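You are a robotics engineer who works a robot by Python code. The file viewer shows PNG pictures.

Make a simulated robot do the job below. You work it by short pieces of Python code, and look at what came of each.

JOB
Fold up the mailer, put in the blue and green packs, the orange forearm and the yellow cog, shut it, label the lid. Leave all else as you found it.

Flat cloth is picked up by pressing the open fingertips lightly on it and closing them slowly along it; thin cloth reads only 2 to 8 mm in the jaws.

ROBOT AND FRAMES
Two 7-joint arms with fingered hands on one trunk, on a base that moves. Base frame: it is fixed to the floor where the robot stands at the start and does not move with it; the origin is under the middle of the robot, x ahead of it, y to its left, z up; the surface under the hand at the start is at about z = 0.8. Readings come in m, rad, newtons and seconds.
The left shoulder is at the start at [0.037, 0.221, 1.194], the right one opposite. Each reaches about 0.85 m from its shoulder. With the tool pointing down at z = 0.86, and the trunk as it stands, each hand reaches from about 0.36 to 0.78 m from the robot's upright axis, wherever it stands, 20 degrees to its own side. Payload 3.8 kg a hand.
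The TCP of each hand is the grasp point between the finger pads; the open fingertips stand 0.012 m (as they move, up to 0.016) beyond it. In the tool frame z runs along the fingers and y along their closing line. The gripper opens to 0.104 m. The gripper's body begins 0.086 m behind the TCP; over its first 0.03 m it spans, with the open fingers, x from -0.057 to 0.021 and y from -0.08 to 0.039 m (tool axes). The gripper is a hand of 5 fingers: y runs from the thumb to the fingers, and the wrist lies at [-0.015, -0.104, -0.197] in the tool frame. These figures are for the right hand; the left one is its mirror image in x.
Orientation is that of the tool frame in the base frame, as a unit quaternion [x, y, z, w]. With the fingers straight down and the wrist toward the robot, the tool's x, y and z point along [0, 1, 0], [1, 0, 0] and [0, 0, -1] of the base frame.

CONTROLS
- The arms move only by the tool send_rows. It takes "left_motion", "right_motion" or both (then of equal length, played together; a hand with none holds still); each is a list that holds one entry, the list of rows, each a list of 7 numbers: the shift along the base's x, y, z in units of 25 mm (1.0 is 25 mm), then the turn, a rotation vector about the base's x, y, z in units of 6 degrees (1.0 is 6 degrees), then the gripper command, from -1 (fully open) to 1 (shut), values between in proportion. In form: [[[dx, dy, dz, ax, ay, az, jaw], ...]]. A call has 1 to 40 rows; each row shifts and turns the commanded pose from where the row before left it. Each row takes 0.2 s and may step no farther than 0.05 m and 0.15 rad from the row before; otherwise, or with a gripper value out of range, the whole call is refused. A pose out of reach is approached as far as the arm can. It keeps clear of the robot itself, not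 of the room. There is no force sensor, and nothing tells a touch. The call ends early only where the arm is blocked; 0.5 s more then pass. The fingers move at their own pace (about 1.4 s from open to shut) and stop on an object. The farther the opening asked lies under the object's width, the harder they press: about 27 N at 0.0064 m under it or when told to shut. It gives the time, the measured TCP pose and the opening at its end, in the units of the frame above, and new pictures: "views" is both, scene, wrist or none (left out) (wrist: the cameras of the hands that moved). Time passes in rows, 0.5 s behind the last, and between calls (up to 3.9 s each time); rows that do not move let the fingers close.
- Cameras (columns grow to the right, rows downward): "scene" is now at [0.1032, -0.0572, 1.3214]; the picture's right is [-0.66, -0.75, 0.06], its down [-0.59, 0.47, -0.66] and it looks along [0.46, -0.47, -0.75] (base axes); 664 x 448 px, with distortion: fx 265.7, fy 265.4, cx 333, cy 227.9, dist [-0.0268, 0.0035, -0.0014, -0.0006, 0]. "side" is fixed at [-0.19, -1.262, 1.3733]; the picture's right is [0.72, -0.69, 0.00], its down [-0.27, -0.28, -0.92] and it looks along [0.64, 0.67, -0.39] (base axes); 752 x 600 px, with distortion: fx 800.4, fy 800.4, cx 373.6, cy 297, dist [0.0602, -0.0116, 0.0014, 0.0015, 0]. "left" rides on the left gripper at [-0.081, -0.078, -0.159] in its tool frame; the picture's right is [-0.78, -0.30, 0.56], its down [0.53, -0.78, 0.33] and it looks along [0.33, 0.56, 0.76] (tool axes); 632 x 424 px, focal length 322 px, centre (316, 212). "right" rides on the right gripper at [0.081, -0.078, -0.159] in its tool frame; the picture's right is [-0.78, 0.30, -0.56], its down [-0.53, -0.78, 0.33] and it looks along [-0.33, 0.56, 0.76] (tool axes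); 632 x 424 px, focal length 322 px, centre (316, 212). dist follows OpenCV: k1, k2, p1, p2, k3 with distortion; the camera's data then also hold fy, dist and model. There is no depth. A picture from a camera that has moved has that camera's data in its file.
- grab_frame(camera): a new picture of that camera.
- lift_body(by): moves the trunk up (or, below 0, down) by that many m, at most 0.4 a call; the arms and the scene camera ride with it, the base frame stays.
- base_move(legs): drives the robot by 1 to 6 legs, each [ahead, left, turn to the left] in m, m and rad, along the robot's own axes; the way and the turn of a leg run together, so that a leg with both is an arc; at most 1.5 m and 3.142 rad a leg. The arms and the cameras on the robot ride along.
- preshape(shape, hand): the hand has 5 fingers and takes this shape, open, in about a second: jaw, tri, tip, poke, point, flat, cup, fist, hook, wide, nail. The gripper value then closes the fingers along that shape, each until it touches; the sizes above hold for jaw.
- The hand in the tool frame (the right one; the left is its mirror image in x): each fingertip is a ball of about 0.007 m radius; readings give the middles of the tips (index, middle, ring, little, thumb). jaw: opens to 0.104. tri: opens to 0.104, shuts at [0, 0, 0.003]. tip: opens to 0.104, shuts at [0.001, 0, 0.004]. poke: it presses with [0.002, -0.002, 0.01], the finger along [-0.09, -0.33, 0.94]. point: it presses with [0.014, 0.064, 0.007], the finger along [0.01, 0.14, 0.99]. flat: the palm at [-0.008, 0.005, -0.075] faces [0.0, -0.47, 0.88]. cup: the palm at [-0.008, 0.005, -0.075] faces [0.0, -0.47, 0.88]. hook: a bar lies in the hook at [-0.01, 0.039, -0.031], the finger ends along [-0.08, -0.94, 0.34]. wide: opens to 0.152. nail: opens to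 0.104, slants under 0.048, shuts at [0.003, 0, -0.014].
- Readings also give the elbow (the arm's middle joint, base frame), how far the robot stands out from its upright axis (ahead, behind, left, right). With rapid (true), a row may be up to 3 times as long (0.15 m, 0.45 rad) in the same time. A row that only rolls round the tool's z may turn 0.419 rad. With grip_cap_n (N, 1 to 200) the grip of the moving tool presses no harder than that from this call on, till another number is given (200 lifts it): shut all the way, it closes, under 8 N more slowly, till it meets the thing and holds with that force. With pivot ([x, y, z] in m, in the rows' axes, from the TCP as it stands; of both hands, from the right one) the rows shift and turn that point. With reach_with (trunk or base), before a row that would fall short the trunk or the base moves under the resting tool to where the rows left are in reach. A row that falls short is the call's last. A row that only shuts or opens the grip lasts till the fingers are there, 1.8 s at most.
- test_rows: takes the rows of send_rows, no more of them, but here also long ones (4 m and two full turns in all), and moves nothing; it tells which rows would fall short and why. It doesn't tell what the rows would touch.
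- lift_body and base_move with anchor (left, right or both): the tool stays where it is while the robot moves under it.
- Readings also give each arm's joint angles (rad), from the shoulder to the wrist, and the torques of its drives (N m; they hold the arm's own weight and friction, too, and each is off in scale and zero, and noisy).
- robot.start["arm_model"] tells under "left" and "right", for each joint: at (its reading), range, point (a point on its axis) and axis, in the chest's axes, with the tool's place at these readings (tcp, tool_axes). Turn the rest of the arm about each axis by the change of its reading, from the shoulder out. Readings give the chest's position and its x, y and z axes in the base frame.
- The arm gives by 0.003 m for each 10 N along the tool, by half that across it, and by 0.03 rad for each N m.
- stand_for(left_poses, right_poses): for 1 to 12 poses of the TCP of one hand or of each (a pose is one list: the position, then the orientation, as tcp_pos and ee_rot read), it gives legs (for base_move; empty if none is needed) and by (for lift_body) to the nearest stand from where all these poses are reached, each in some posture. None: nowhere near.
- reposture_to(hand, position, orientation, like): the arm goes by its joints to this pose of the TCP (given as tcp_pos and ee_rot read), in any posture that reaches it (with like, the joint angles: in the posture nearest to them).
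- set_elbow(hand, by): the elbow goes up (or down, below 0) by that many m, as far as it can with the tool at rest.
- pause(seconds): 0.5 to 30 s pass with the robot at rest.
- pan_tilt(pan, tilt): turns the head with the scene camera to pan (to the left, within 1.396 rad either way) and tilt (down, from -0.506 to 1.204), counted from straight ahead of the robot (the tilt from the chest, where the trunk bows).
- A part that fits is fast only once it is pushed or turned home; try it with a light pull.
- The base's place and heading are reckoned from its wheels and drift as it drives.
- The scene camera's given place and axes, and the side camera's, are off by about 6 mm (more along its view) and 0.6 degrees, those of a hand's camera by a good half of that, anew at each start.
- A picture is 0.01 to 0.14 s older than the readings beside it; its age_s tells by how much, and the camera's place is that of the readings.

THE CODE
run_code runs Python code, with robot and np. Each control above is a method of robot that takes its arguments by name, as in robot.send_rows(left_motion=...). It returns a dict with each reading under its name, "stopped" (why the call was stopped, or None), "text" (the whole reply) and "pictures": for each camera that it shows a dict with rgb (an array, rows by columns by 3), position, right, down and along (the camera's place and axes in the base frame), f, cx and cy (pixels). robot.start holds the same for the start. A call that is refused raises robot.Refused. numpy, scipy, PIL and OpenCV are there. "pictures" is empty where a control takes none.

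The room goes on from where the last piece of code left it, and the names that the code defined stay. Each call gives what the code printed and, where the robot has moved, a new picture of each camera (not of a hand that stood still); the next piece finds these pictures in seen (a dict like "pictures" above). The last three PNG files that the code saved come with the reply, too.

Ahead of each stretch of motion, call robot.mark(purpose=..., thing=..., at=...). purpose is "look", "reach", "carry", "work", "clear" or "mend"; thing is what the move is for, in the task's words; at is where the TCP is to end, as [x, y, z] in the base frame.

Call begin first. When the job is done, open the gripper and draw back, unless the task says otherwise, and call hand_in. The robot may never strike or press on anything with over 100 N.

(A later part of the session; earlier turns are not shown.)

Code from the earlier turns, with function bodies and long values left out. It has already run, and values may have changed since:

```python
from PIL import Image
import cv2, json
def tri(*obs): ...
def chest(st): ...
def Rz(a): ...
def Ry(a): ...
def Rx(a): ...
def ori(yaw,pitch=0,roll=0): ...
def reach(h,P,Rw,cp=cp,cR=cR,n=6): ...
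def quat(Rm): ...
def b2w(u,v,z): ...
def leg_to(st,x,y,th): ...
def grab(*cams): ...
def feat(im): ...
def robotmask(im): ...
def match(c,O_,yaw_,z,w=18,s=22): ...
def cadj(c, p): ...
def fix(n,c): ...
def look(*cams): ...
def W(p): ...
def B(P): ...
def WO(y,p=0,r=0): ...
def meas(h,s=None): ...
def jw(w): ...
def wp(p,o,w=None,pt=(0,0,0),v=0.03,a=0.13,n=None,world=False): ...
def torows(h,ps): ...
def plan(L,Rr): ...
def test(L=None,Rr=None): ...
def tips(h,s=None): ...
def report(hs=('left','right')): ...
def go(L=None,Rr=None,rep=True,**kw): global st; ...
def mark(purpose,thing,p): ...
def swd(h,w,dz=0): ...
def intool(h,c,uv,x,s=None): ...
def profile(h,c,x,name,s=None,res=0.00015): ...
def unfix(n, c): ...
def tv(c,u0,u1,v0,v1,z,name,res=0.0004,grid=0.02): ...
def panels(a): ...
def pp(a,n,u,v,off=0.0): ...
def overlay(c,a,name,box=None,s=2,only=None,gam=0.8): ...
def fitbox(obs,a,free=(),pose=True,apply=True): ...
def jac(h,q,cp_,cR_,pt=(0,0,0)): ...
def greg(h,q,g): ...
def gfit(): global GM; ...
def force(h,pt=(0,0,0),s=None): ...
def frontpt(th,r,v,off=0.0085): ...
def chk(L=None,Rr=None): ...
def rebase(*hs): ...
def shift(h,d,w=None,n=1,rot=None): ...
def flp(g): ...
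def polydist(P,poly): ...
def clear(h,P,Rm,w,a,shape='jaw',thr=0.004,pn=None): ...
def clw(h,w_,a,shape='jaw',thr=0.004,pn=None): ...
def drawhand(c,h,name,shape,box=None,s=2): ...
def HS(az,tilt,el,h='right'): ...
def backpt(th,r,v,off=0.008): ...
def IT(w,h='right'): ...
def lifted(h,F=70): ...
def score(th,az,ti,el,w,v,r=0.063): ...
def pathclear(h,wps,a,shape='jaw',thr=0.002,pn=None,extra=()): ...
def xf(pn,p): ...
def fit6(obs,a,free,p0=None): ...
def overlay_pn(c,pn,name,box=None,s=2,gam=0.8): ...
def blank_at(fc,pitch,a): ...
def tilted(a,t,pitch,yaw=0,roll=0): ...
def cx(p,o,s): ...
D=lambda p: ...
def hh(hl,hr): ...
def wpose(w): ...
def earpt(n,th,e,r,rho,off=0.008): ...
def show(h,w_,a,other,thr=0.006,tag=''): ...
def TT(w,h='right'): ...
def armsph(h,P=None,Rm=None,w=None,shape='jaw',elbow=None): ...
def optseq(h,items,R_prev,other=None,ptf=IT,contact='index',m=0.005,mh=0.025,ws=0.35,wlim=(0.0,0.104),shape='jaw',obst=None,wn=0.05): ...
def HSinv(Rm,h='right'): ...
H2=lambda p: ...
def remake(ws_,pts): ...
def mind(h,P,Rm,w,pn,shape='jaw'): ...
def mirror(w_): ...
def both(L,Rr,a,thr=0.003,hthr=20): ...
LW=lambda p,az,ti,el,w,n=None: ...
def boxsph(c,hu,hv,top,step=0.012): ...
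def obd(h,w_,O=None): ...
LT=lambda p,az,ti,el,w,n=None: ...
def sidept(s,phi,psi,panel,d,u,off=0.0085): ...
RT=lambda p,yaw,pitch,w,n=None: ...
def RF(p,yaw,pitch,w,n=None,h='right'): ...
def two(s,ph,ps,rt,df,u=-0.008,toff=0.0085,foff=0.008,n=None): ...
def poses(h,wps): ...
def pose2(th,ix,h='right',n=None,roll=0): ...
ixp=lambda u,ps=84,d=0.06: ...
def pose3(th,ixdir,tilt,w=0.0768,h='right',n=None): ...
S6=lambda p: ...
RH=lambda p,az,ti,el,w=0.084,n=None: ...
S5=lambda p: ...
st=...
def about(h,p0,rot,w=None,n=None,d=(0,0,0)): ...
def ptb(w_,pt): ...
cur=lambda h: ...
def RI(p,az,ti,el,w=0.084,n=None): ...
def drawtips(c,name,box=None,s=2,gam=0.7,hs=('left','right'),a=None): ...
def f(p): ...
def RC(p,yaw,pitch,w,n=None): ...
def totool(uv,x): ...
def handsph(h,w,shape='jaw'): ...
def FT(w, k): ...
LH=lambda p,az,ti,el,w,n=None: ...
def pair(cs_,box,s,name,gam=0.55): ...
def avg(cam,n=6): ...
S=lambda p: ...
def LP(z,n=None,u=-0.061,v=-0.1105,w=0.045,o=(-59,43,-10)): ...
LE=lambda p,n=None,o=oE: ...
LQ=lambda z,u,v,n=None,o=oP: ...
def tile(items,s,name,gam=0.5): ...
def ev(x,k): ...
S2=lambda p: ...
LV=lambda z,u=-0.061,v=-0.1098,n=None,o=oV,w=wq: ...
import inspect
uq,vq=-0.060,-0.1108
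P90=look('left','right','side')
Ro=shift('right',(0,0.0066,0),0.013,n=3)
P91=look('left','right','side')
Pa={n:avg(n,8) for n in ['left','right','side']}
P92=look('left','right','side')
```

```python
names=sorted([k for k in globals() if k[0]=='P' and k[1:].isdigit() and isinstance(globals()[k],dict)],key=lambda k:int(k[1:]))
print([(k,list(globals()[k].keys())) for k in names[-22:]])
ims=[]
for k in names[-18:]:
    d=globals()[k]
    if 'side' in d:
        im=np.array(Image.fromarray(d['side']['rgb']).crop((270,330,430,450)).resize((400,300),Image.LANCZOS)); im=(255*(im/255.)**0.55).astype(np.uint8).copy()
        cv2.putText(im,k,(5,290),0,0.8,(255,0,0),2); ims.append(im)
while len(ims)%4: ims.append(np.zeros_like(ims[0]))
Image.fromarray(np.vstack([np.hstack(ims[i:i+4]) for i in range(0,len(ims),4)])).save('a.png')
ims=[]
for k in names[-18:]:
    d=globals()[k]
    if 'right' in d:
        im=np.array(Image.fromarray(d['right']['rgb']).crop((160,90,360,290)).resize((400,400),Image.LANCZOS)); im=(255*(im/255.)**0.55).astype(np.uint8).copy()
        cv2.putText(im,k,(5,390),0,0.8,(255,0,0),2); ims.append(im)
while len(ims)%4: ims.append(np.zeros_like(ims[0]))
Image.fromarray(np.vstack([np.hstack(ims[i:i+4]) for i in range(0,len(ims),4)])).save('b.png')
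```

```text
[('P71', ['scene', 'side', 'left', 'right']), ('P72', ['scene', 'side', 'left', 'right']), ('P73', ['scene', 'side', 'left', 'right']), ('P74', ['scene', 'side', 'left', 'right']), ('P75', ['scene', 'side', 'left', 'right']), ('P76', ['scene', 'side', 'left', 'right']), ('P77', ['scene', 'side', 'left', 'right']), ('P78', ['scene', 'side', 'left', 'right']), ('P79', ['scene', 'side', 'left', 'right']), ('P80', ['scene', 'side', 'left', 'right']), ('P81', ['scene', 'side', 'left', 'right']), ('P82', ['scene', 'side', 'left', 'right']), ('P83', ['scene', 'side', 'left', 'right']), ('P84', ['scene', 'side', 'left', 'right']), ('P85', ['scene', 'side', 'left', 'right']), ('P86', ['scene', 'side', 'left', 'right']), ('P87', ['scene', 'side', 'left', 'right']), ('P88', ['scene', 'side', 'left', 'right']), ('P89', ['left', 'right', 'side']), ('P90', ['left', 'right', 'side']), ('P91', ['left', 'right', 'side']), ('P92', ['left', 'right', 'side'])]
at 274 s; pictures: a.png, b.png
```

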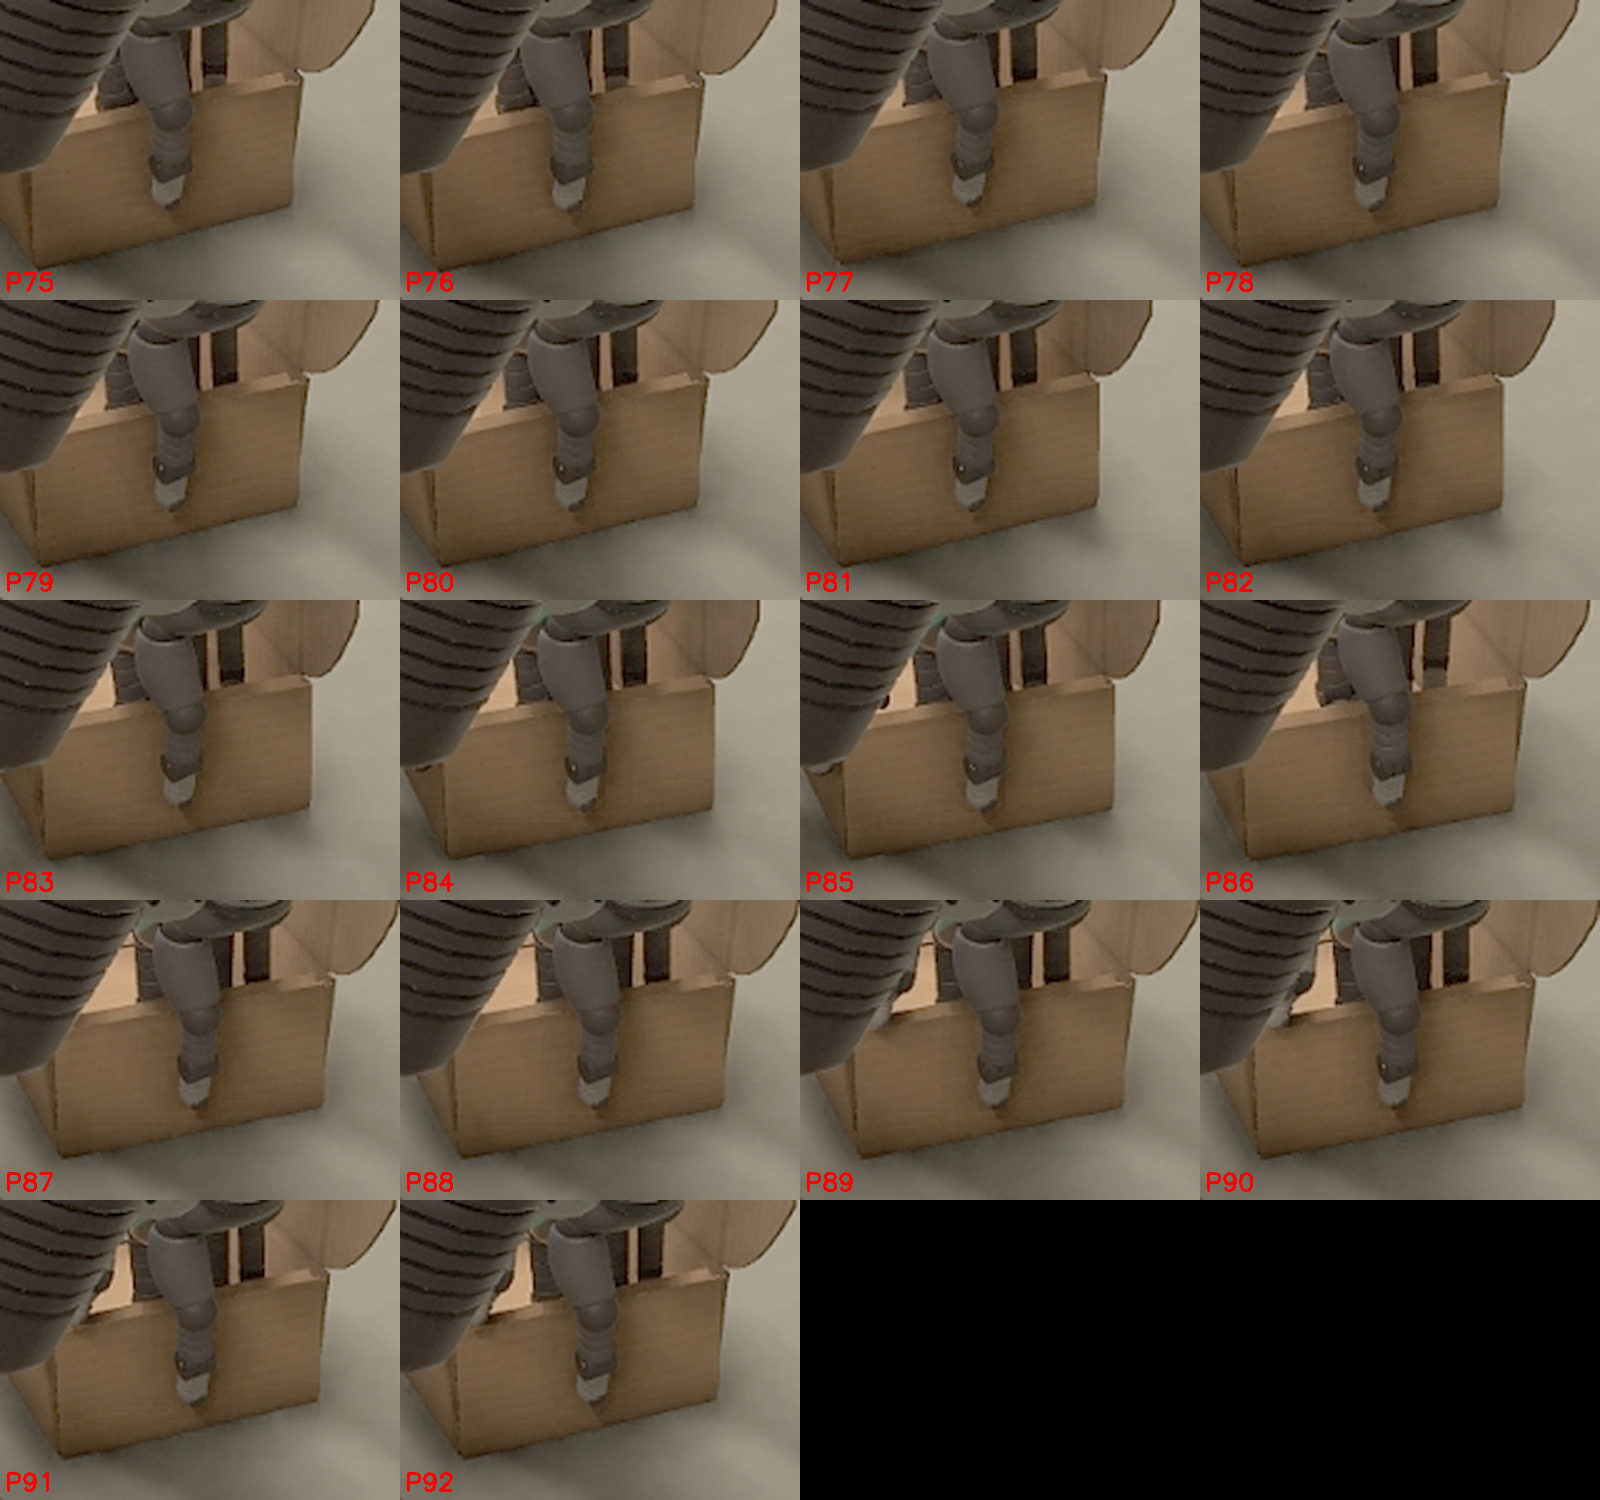

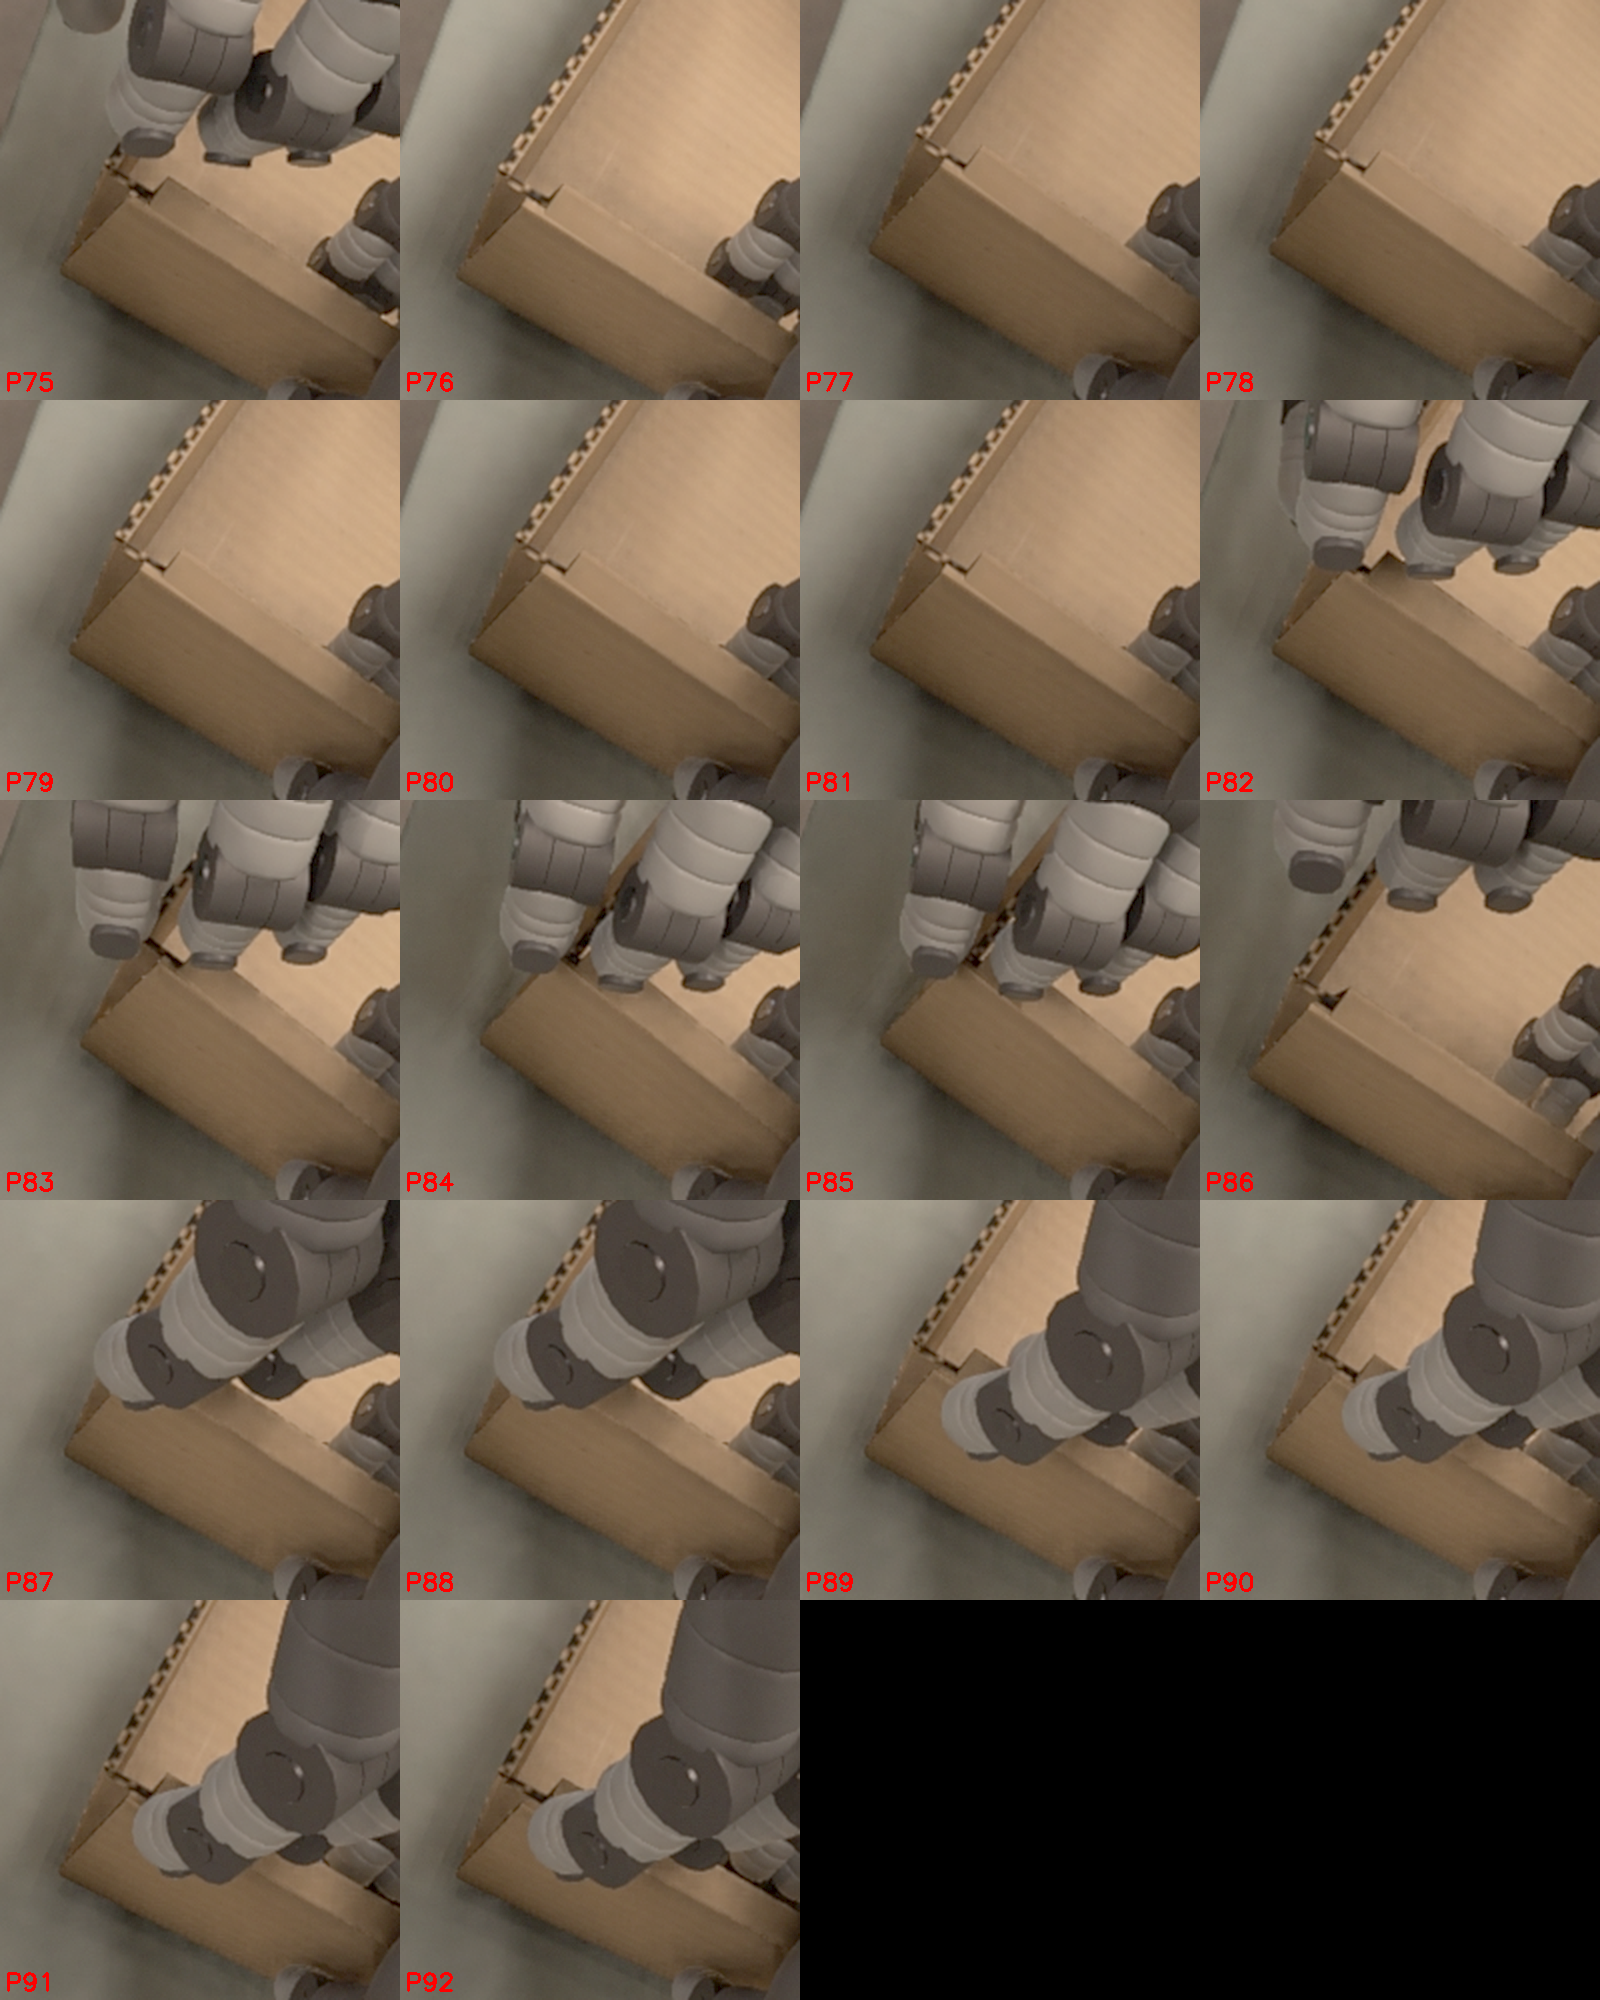

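```python
ims=[]
for k in ['P81','P82','P83','P84','P85','P86','P88','P89','P90','P91','P92','P77']:
    d=globals()[k]
    im=np.array(Image.fromarray(d['side']['rgb']).crop((365,348,410,380)).resize((45*10,32*10),Image.BICUBIC)).astype(float); im=np.clip((im-40)/90,0,1); im=(255*im**0.8).astype(np.uint8).copy()
    cv2.putText(im,k,(5,310),0,0.8,(255,0,0),2); ims.append(im)
Image.fromarray(np.vstack([np.hstack(ims[i:i+3]) for i in range(0,len(ims),3)])).save('a.png')
ims=[]
for k in ['P82','P83','P84','P85','P86','P75']:
    d=globals()[k]
    im=np.array(Image.fromarray(d['left']['rgb']).crop((220,150,420,330)).resize((200*3,180*3),Image.BICUBIC)); im=(255*(im/255.)**0.5).astype(np.uint8).copy()
    cv2.putText(im,k,(5,530),0,0.8,(255,0,0),2); ims.append(im)
Image.fromarray(np.vstack([np.hstack(ims[i:i+3]) for i in range(0,len(ims),3)])).save('b.png')
```

```text
at 274 s; pictures: a.png, b.png
```

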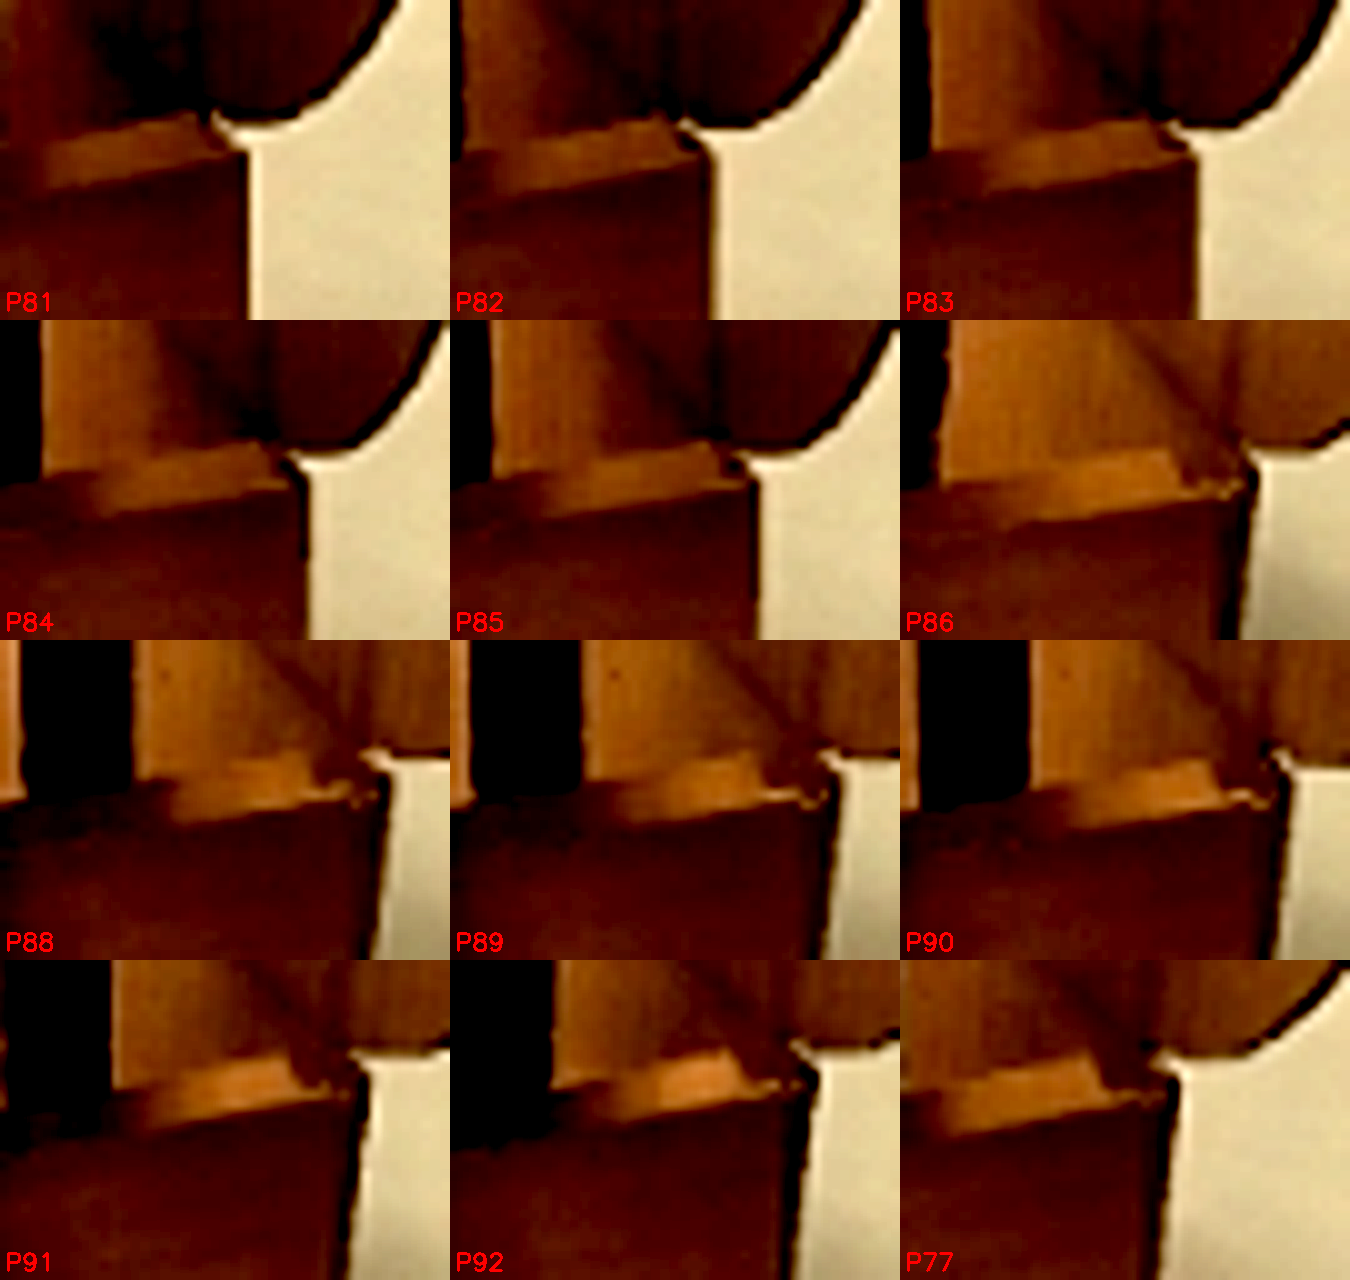

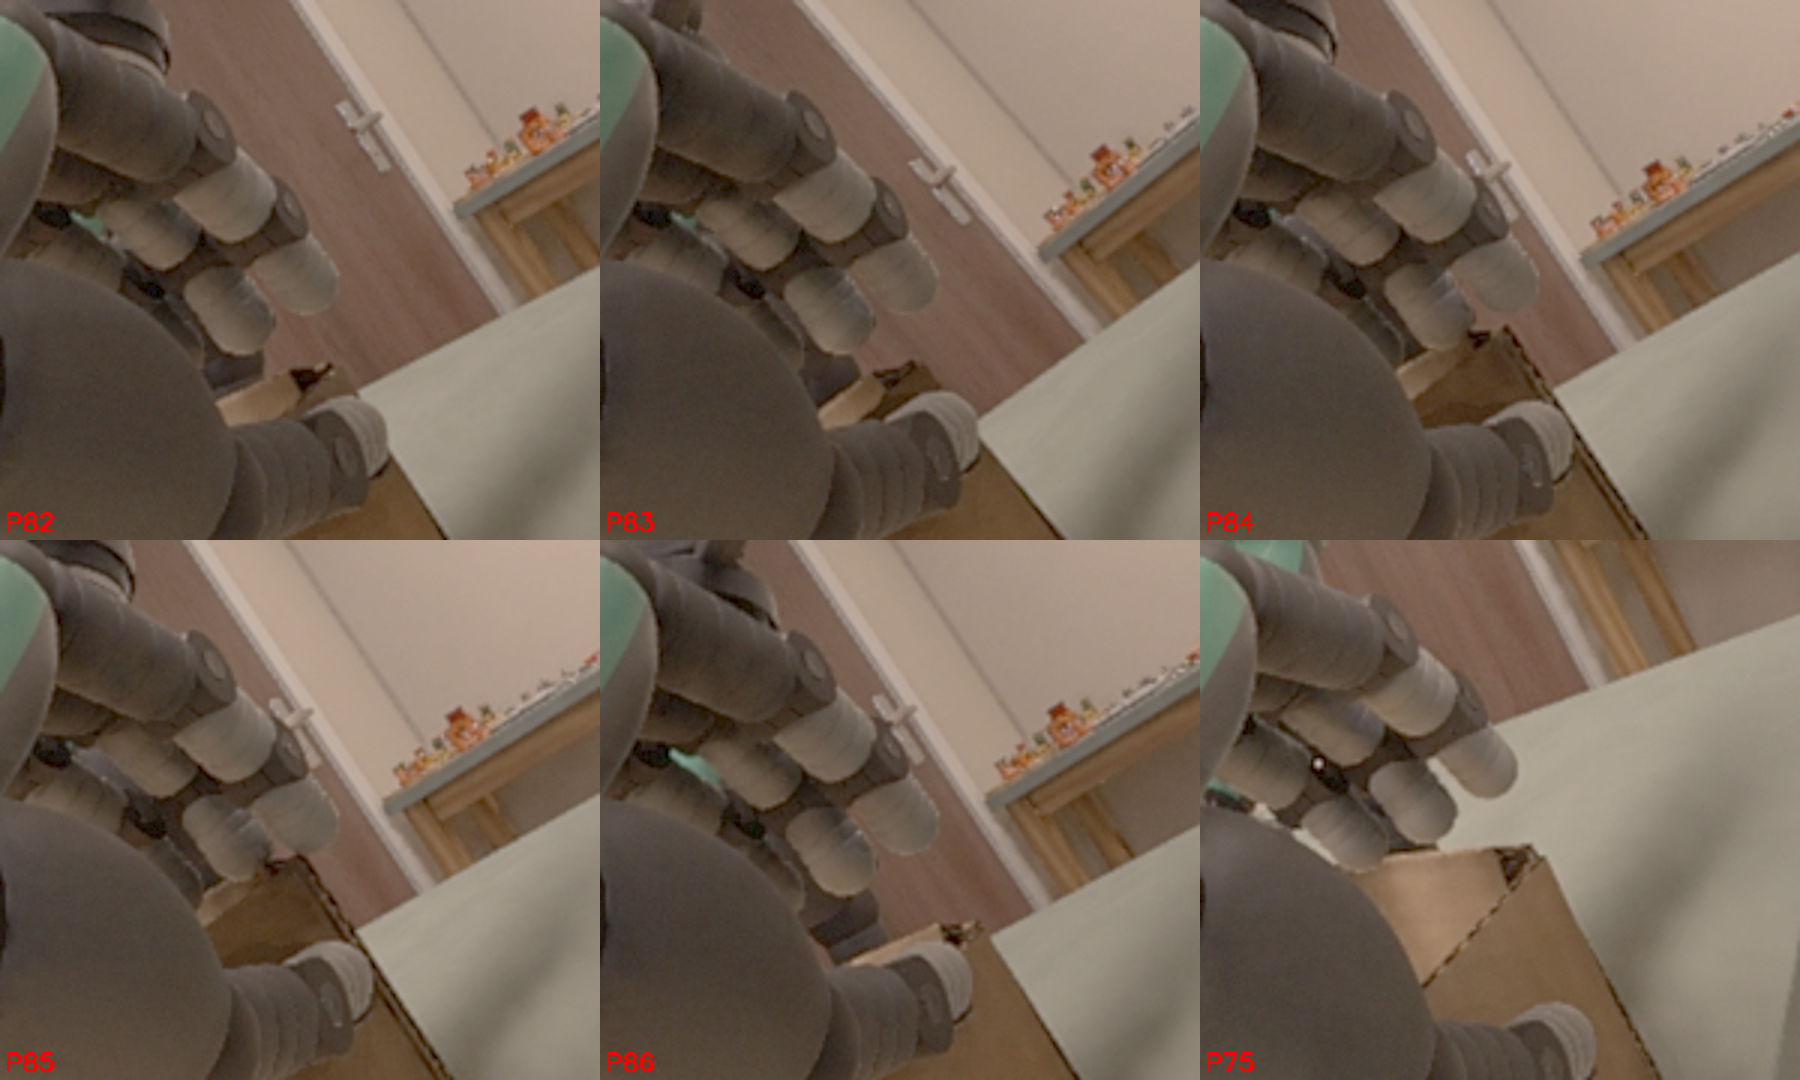

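```python
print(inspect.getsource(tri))
def T2(l,r): 
    o=tri([(Pa['left'],cx(l,(295,225),20)),(Pa['right'],cx(r,(205,160),18))]); return o
for n,l,r in [('strip inner',(275,440),(700,290)),('strip outer',(440,345),(560,480)),('outer wall top (outer face)',(585,375),(335,520)),('outer wall top (inner face)',(520,420),(370,455)),('front wall top outer corner',(630,565),(115,270))]:
    o=T2(l,r); print(n,B(o[0]) if isinstance(o,tuple) else B(o),o[1] if isinstance(o,tuple) else '')
print(B(Pa['left']['position']),B(Pa['right']['position']))
```

```text
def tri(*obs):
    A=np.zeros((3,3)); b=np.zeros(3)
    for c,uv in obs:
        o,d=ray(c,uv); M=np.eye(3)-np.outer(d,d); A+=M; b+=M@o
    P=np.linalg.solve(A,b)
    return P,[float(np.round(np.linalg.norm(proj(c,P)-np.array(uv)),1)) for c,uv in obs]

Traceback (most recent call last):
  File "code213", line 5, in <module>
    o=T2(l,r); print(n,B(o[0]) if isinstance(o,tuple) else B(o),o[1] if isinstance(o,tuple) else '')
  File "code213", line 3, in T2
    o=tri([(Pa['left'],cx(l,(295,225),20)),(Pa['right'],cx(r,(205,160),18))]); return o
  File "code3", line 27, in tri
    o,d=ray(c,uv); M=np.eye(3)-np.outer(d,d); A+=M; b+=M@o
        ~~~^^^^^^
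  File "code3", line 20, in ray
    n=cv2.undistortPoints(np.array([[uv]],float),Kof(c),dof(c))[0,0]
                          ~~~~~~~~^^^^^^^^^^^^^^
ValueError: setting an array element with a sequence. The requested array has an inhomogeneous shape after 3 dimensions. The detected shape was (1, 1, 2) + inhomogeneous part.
at 274 s; pictures: none, as the robot has not moved
```

```python
def T2(l,r): return tri((Pa['left'],cx(l,(295,225),20)),(Pa['right'],cx(r,(205,160),18)))
for n,l,r in [('strip inner',(275,440),(700,290)),('strip outer',(440,345),(560,480)),('outer wall top (outer face)',(585,375),(335,520)),('outer wall top (inner face)',(520,420),(370,455)),('front wall top outer corner',(630,565),(115,270))]:
    o=T2(l,r); print(n,B(o[0]),o[1])
print(B(Pa['left']['position']),B(Pa['right']['position']))
print(B(meas('left')[0]+meas('left')[1]@FT(0.055,'m')), FT(0.055,'m'), st['left_fingertips'])
```

```text
strip inner [-0.0725 -0.1096  0.0811] [0.7, 1.2]
strip outer [-0.0732 -0.1151  0.08  ] [0.3, 0.5]
outer wall top (outer face) [-0.0765 -0.1177  0.0777] [0.4, 0.7]
outer wall top (inner face) [-0.0763 -0.1156  0.0777] [0.4, 0.7]
front wall top outer corner [-0.0826 -0.1147  0.0764] [0.2, 0.3]
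[-0.2111 -0.1138  0.2426] [-0.0856 -0.1654  0.1943]
[-0.06   -0.1091  0.0841] (0.011, 0.0345, 0.004471153846153846) [[-0.0047, 0.0355, 0.0048], [0.0113, 0.0348, 0.0035], [0.0278, 0.0353, -0.0005], [0.0414, 0.0369, -0.0116], [0.0005, -0.0354, 0.0041]]
at 274 s; pictures: none, as the robot has not moved
```

```python
go(None,[shift('right',(0,0,0),0.032,n=1),2],rep=False,grip_cap_n=200)
print(tips('left')[1], force('left')[0],force('right')[0], tips('right')[[0,1,2,4]],st['right_grip_width'],st['right_fingertips'])
print(B(meas('left')[0]+meas('left')[1]@FT(0.055,'m')))
P93=look('left','right','side','scene')
pair([P92['left'],P93['left']],(260,200,380,300),5,'a.png',gam=0.5)
pair([P92['right'],P93['right']],(180,110,380,310),3,'b.png',gam=0.5)
pair([P92['side'],P93['side']],(270,340,420,450),4,'c.png',gam=0.5)
```

```text
[-0.0596 -0.1091  0.0853] [-0.3  1.7 13.3] [-0.8 -0.5  2. ] [[-0.0081 -0.0882  0.022 ]
 [ 0.0086 -0.0876  0.022 ]
 [ 0.0253 -0.0863  0.026 ]
 [-0.0038 -0.1336  0.0287]] 0.0318 [[0.0059, 0.0222, 0.0039], [-0.0108, 0.023, 0.0037], [-0.0274, 0.024, -0.0004], [-0.0421, 0.0265, -0.0121], [0.001, -0.0236, 0.0037]]
[-0.06   -0.1095  0.0843]
at 276 s; pictures: scene, right, side, a.png, b.png, c.png
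```

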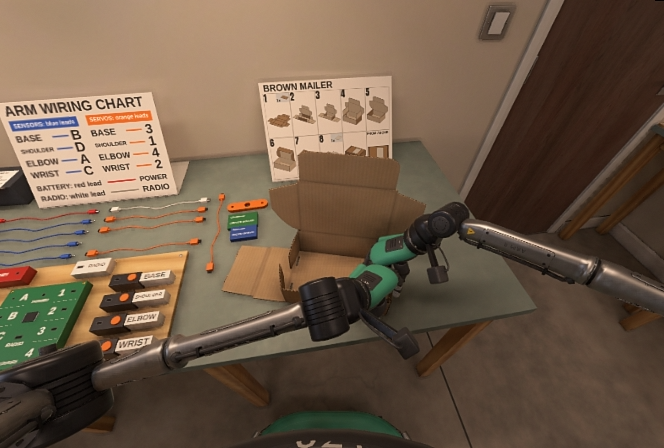

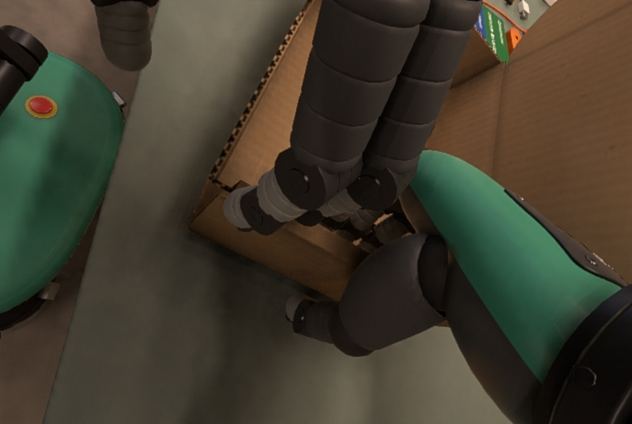

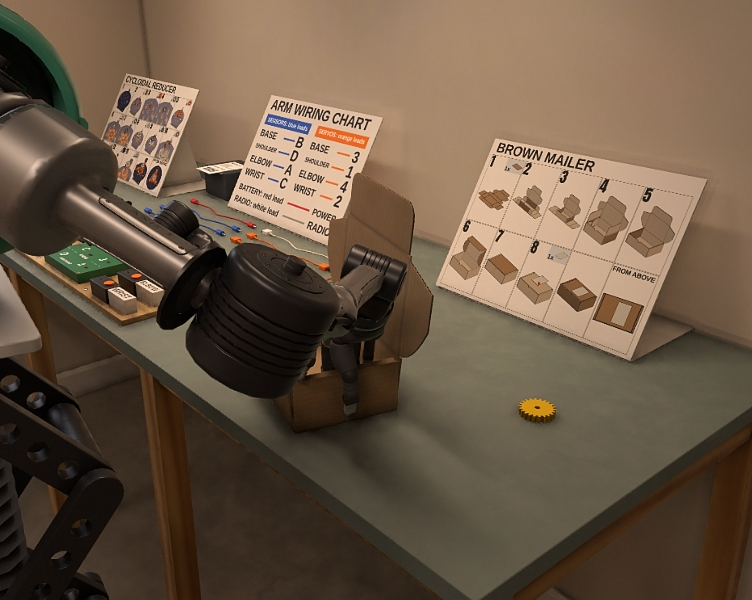

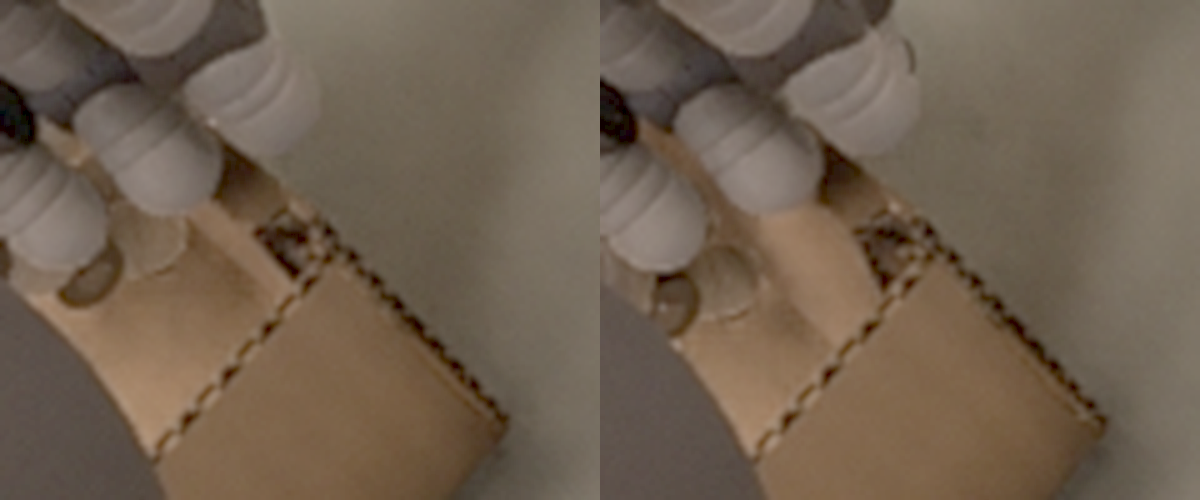

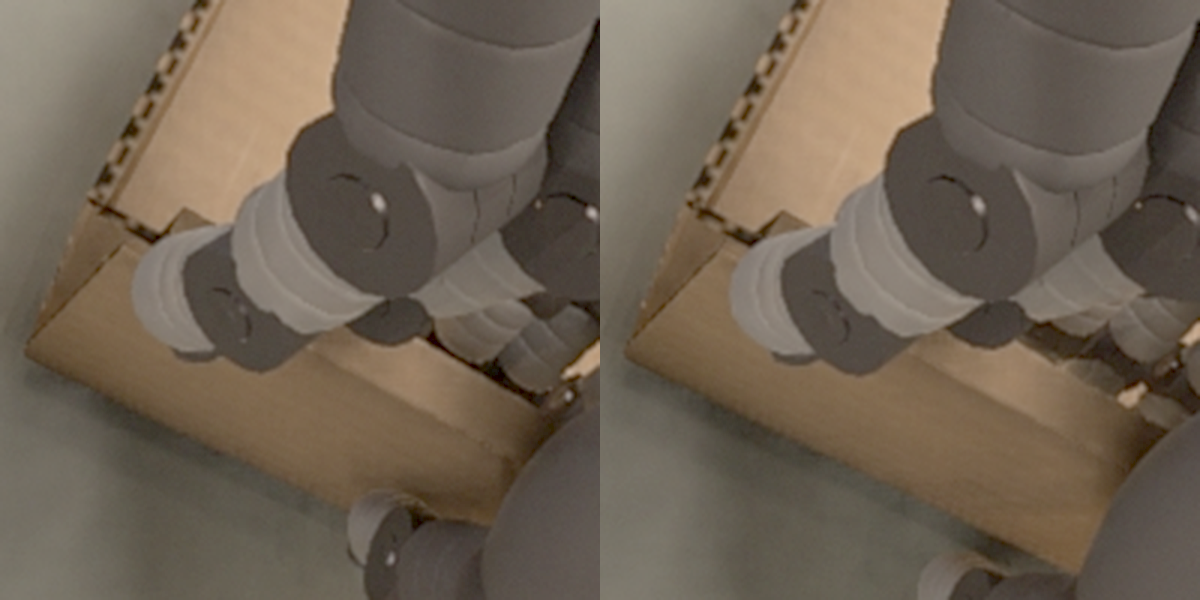

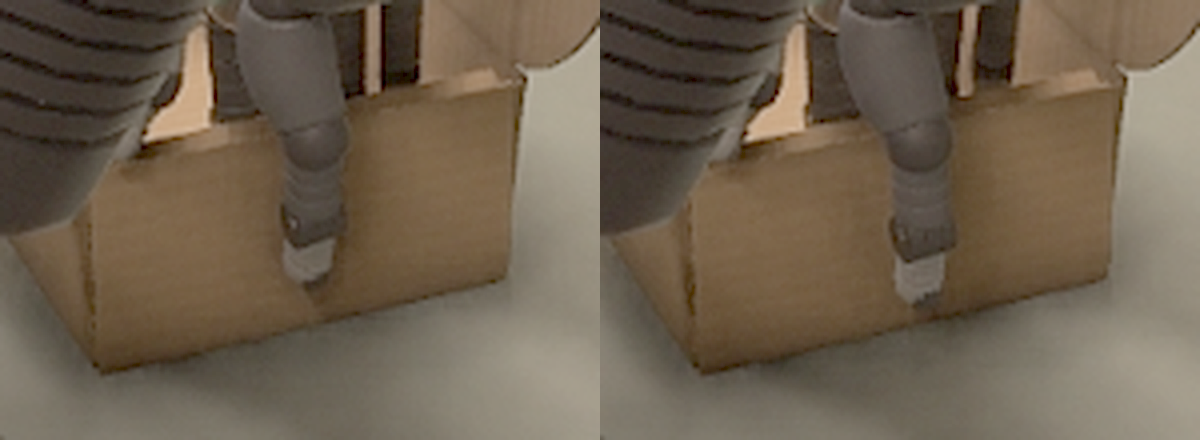

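```python
import linecache
ks=sorted([k for k in linecache.cache if k.startswith('code') and k[4:].isdigit()],key=lambda k:int(k[4:]))
print(len(ks),ks[-5:])
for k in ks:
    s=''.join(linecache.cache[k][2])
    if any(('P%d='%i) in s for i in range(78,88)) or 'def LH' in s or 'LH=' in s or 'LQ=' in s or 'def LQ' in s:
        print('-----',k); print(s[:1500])
```

```text
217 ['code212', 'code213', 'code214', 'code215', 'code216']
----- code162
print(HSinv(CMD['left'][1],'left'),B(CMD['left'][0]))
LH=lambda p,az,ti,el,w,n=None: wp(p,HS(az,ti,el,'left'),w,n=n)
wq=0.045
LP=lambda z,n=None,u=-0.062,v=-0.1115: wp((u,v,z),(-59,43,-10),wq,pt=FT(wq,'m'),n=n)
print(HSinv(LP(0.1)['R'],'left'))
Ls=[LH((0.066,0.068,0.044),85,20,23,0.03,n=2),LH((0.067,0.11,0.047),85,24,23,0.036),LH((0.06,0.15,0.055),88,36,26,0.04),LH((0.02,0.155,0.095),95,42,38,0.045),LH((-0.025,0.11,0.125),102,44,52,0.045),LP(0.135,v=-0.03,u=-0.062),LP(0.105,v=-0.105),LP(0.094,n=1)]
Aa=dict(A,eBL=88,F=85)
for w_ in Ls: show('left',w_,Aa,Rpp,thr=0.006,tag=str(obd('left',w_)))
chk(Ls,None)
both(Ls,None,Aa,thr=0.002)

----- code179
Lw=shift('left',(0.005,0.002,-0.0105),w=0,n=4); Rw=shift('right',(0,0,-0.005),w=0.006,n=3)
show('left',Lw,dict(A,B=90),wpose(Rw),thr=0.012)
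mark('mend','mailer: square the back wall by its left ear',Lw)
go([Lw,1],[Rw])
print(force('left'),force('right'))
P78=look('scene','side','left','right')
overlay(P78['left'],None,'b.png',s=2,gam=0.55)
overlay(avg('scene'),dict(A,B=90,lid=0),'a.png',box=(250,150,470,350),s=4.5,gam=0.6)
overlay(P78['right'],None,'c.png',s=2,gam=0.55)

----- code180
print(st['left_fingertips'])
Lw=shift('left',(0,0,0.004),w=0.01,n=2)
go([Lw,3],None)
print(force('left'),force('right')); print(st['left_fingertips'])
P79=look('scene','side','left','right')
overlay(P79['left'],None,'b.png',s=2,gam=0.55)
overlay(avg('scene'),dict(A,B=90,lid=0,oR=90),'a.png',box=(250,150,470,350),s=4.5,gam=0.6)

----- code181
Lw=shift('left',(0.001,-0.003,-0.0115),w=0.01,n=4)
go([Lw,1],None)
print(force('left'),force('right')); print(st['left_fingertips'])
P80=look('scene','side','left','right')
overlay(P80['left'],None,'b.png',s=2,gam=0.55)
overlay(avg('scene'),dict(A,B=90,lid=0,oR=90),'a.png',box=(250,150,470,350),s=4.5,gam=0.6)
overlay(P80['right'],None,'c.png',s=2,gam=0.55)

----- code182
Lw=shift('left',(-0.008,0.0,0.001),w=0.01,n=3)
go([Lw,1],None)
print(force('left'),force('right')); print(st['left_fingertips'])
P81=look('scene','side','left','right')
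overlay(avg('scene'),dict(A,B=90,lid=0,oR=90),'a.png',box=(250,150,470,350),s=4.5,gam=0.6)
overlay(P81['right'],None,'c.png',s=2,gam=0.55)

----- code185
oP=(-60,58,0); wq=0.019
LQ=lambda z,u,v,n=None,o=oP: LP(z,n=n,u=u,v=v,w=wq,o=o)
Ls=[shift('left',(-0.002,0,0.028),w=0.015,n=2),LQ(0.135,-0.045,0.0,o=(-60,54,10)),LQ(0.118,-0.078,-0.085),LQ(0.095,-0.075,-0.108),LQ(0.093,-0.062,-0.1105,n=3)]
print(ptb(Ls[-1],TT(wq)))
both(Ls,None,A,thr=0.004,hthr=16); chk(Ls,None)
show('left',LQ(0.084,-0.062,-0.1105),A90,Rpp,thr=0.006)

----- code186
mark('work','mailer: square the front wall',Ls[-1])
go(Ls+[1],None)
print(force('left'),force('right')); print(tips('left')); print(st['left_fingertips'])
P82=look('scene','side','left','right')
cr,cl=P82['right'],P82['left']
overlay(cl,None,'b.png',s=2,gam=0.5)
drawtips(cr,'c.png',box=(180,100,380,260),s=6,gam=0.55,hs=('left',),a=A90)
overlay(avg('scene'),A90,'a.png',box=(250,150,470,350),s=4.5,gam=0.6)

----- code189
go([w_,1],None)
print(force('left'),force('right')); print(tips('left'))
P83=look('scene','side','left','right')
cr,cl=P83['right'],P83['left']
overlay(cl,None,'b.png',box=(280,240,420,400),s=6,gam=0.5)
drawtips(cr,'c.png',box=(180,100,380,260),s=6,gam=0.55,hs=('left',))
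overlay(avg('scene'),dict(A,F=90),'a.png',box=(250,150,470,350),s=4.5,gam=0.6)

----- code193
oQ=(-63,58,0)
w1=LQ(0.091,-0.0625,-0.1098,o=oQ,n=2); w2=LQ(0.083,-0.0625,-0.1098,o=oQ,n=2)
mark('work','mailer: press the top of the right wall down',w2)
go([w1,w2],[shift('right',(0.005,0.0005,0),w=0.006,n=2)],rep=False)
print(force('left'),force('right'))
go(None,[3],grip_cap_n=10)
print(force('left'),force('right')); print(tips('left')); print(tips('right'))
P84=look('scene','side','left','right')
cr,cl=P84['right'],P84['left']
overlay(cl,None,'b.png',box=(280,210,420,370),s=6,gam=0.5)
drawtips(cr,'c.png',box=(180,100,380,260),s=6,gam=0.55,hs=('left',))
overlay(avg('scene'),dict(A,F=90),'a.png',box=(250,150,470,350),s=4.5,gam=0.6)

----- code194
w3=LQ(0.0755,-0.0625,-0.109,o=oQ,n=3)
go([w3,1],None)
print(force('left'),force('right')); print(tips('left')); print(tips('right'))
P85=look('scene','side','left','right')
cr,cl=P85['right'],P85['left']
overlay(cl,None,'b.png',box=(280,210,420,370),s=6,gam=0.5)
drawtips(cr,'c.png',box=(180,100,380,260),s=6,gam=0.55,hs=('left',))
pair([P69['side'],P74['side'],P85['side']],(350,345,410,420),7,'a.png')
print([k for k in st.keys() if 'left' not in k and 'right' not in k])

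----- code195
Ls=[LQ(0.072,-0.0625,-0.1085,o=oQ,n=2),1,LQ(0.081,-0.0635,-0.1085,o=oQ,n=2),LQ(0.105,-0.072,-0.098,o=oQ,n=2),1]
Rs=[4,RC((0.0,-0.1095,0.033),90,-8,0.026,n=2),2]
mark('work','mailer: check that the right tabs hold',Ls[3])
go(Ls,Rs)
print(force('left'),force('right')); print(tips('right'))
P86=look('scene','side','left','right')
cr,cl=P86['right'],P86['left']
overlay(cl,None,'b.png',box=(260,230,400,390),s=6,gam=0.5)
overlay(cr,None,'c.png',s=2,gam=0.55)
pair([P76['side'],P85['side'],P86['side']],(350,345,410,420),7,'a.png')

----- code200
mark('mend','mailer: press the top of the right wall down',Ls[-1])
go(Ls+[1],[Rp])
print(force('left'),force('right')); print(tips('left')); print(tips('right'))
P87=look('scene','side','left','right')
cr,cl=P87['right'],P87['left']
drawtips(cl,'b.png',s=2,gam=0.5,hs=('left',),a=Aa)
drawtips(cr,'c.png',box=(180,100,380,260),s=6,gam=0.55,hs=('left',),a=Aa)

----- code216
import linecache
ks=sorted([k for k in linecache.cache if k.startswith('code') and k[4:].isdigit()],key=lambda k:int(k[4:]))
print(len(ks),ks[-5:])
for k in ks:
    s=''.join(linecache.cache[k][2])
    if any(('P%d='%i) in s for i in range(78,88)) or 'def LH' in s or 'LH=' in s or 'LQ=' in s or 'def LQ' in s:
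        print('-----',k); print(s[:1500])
at 276 s; pictures: none, as the robot has not moved
```

```python
from scipy.ndimage import map_coordinates, gaussian_filter1d
import matplotlib
```

```text
Traceback (most recent call last):
  File "code218", line 2, in <module>
    import matplotlib
ModuleNotFoundError: No module named 'matplotlib'
at 276 s; pictures: none, as the robot has not moved
```

```python
from scipy.ndimage import map_coordinates, gaussian_filter1d
def lum(c): return c['rgb'].astype(float)@np.array([1,1,1])/3
rows=[]
for k in ['P77','P81','P83','P84','P85','P86','P88','P89','P90','P91','P92','P93']:
    c=globals()[k]['side']; I=c['rgb'].astype(float); red=I[...,0]-I[...,1]; Lm=lum(c)
    # bottom edge line of the outer wall
    xs=np.r_[np.arange(305,335),np.arange(365,385)]; ys=[]
    for x in xs:
        y0=int(433-(x-295)*0.21); seg=gaussian_filter1d(red[y0-9:y0+9,x],1.0); g=-np.gradient(seg); i=np.clip(g.argmax(),1,16); ys.append(y0-9+i+0.5*(g[i-1]-g[i+1])/(g[i-1]-2*g[i]+g[i+1]-1e-9))
    p=np.polyfit(xs,ys,1); r=np.polyval(p,xs)-ys; m=np.abs(r)<0.8; p=np.polyfit(xs[m],np.array(ys)[m],1)
    X,Y=np.meshgrid(np.arange(310,405,0.125),np.arange(-62,-44,0.0625)); Yy=Y+np.polyval(p,X)+(X-350)*0.035
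    im=map_coordinates(Lm,[Yy,X],order=3); im=(np.clip((im-20)/90,0,1)*255).astype(np.uint8); im=np.dstack([im]*3).copy()
    for yy in range(0,288,16): im[yy,::8]=(0,255,255)
    cv2.putText(im,k,(5,280),0,0.8,(255,0,0),2); rows.append(im)
Image.fromarray(np.vstack([np.hstack(rows[i:i+2]) for i in range(0,len(rows),2)])).save('a.png')
```

```text
at 276 s; pictures: a.png
```

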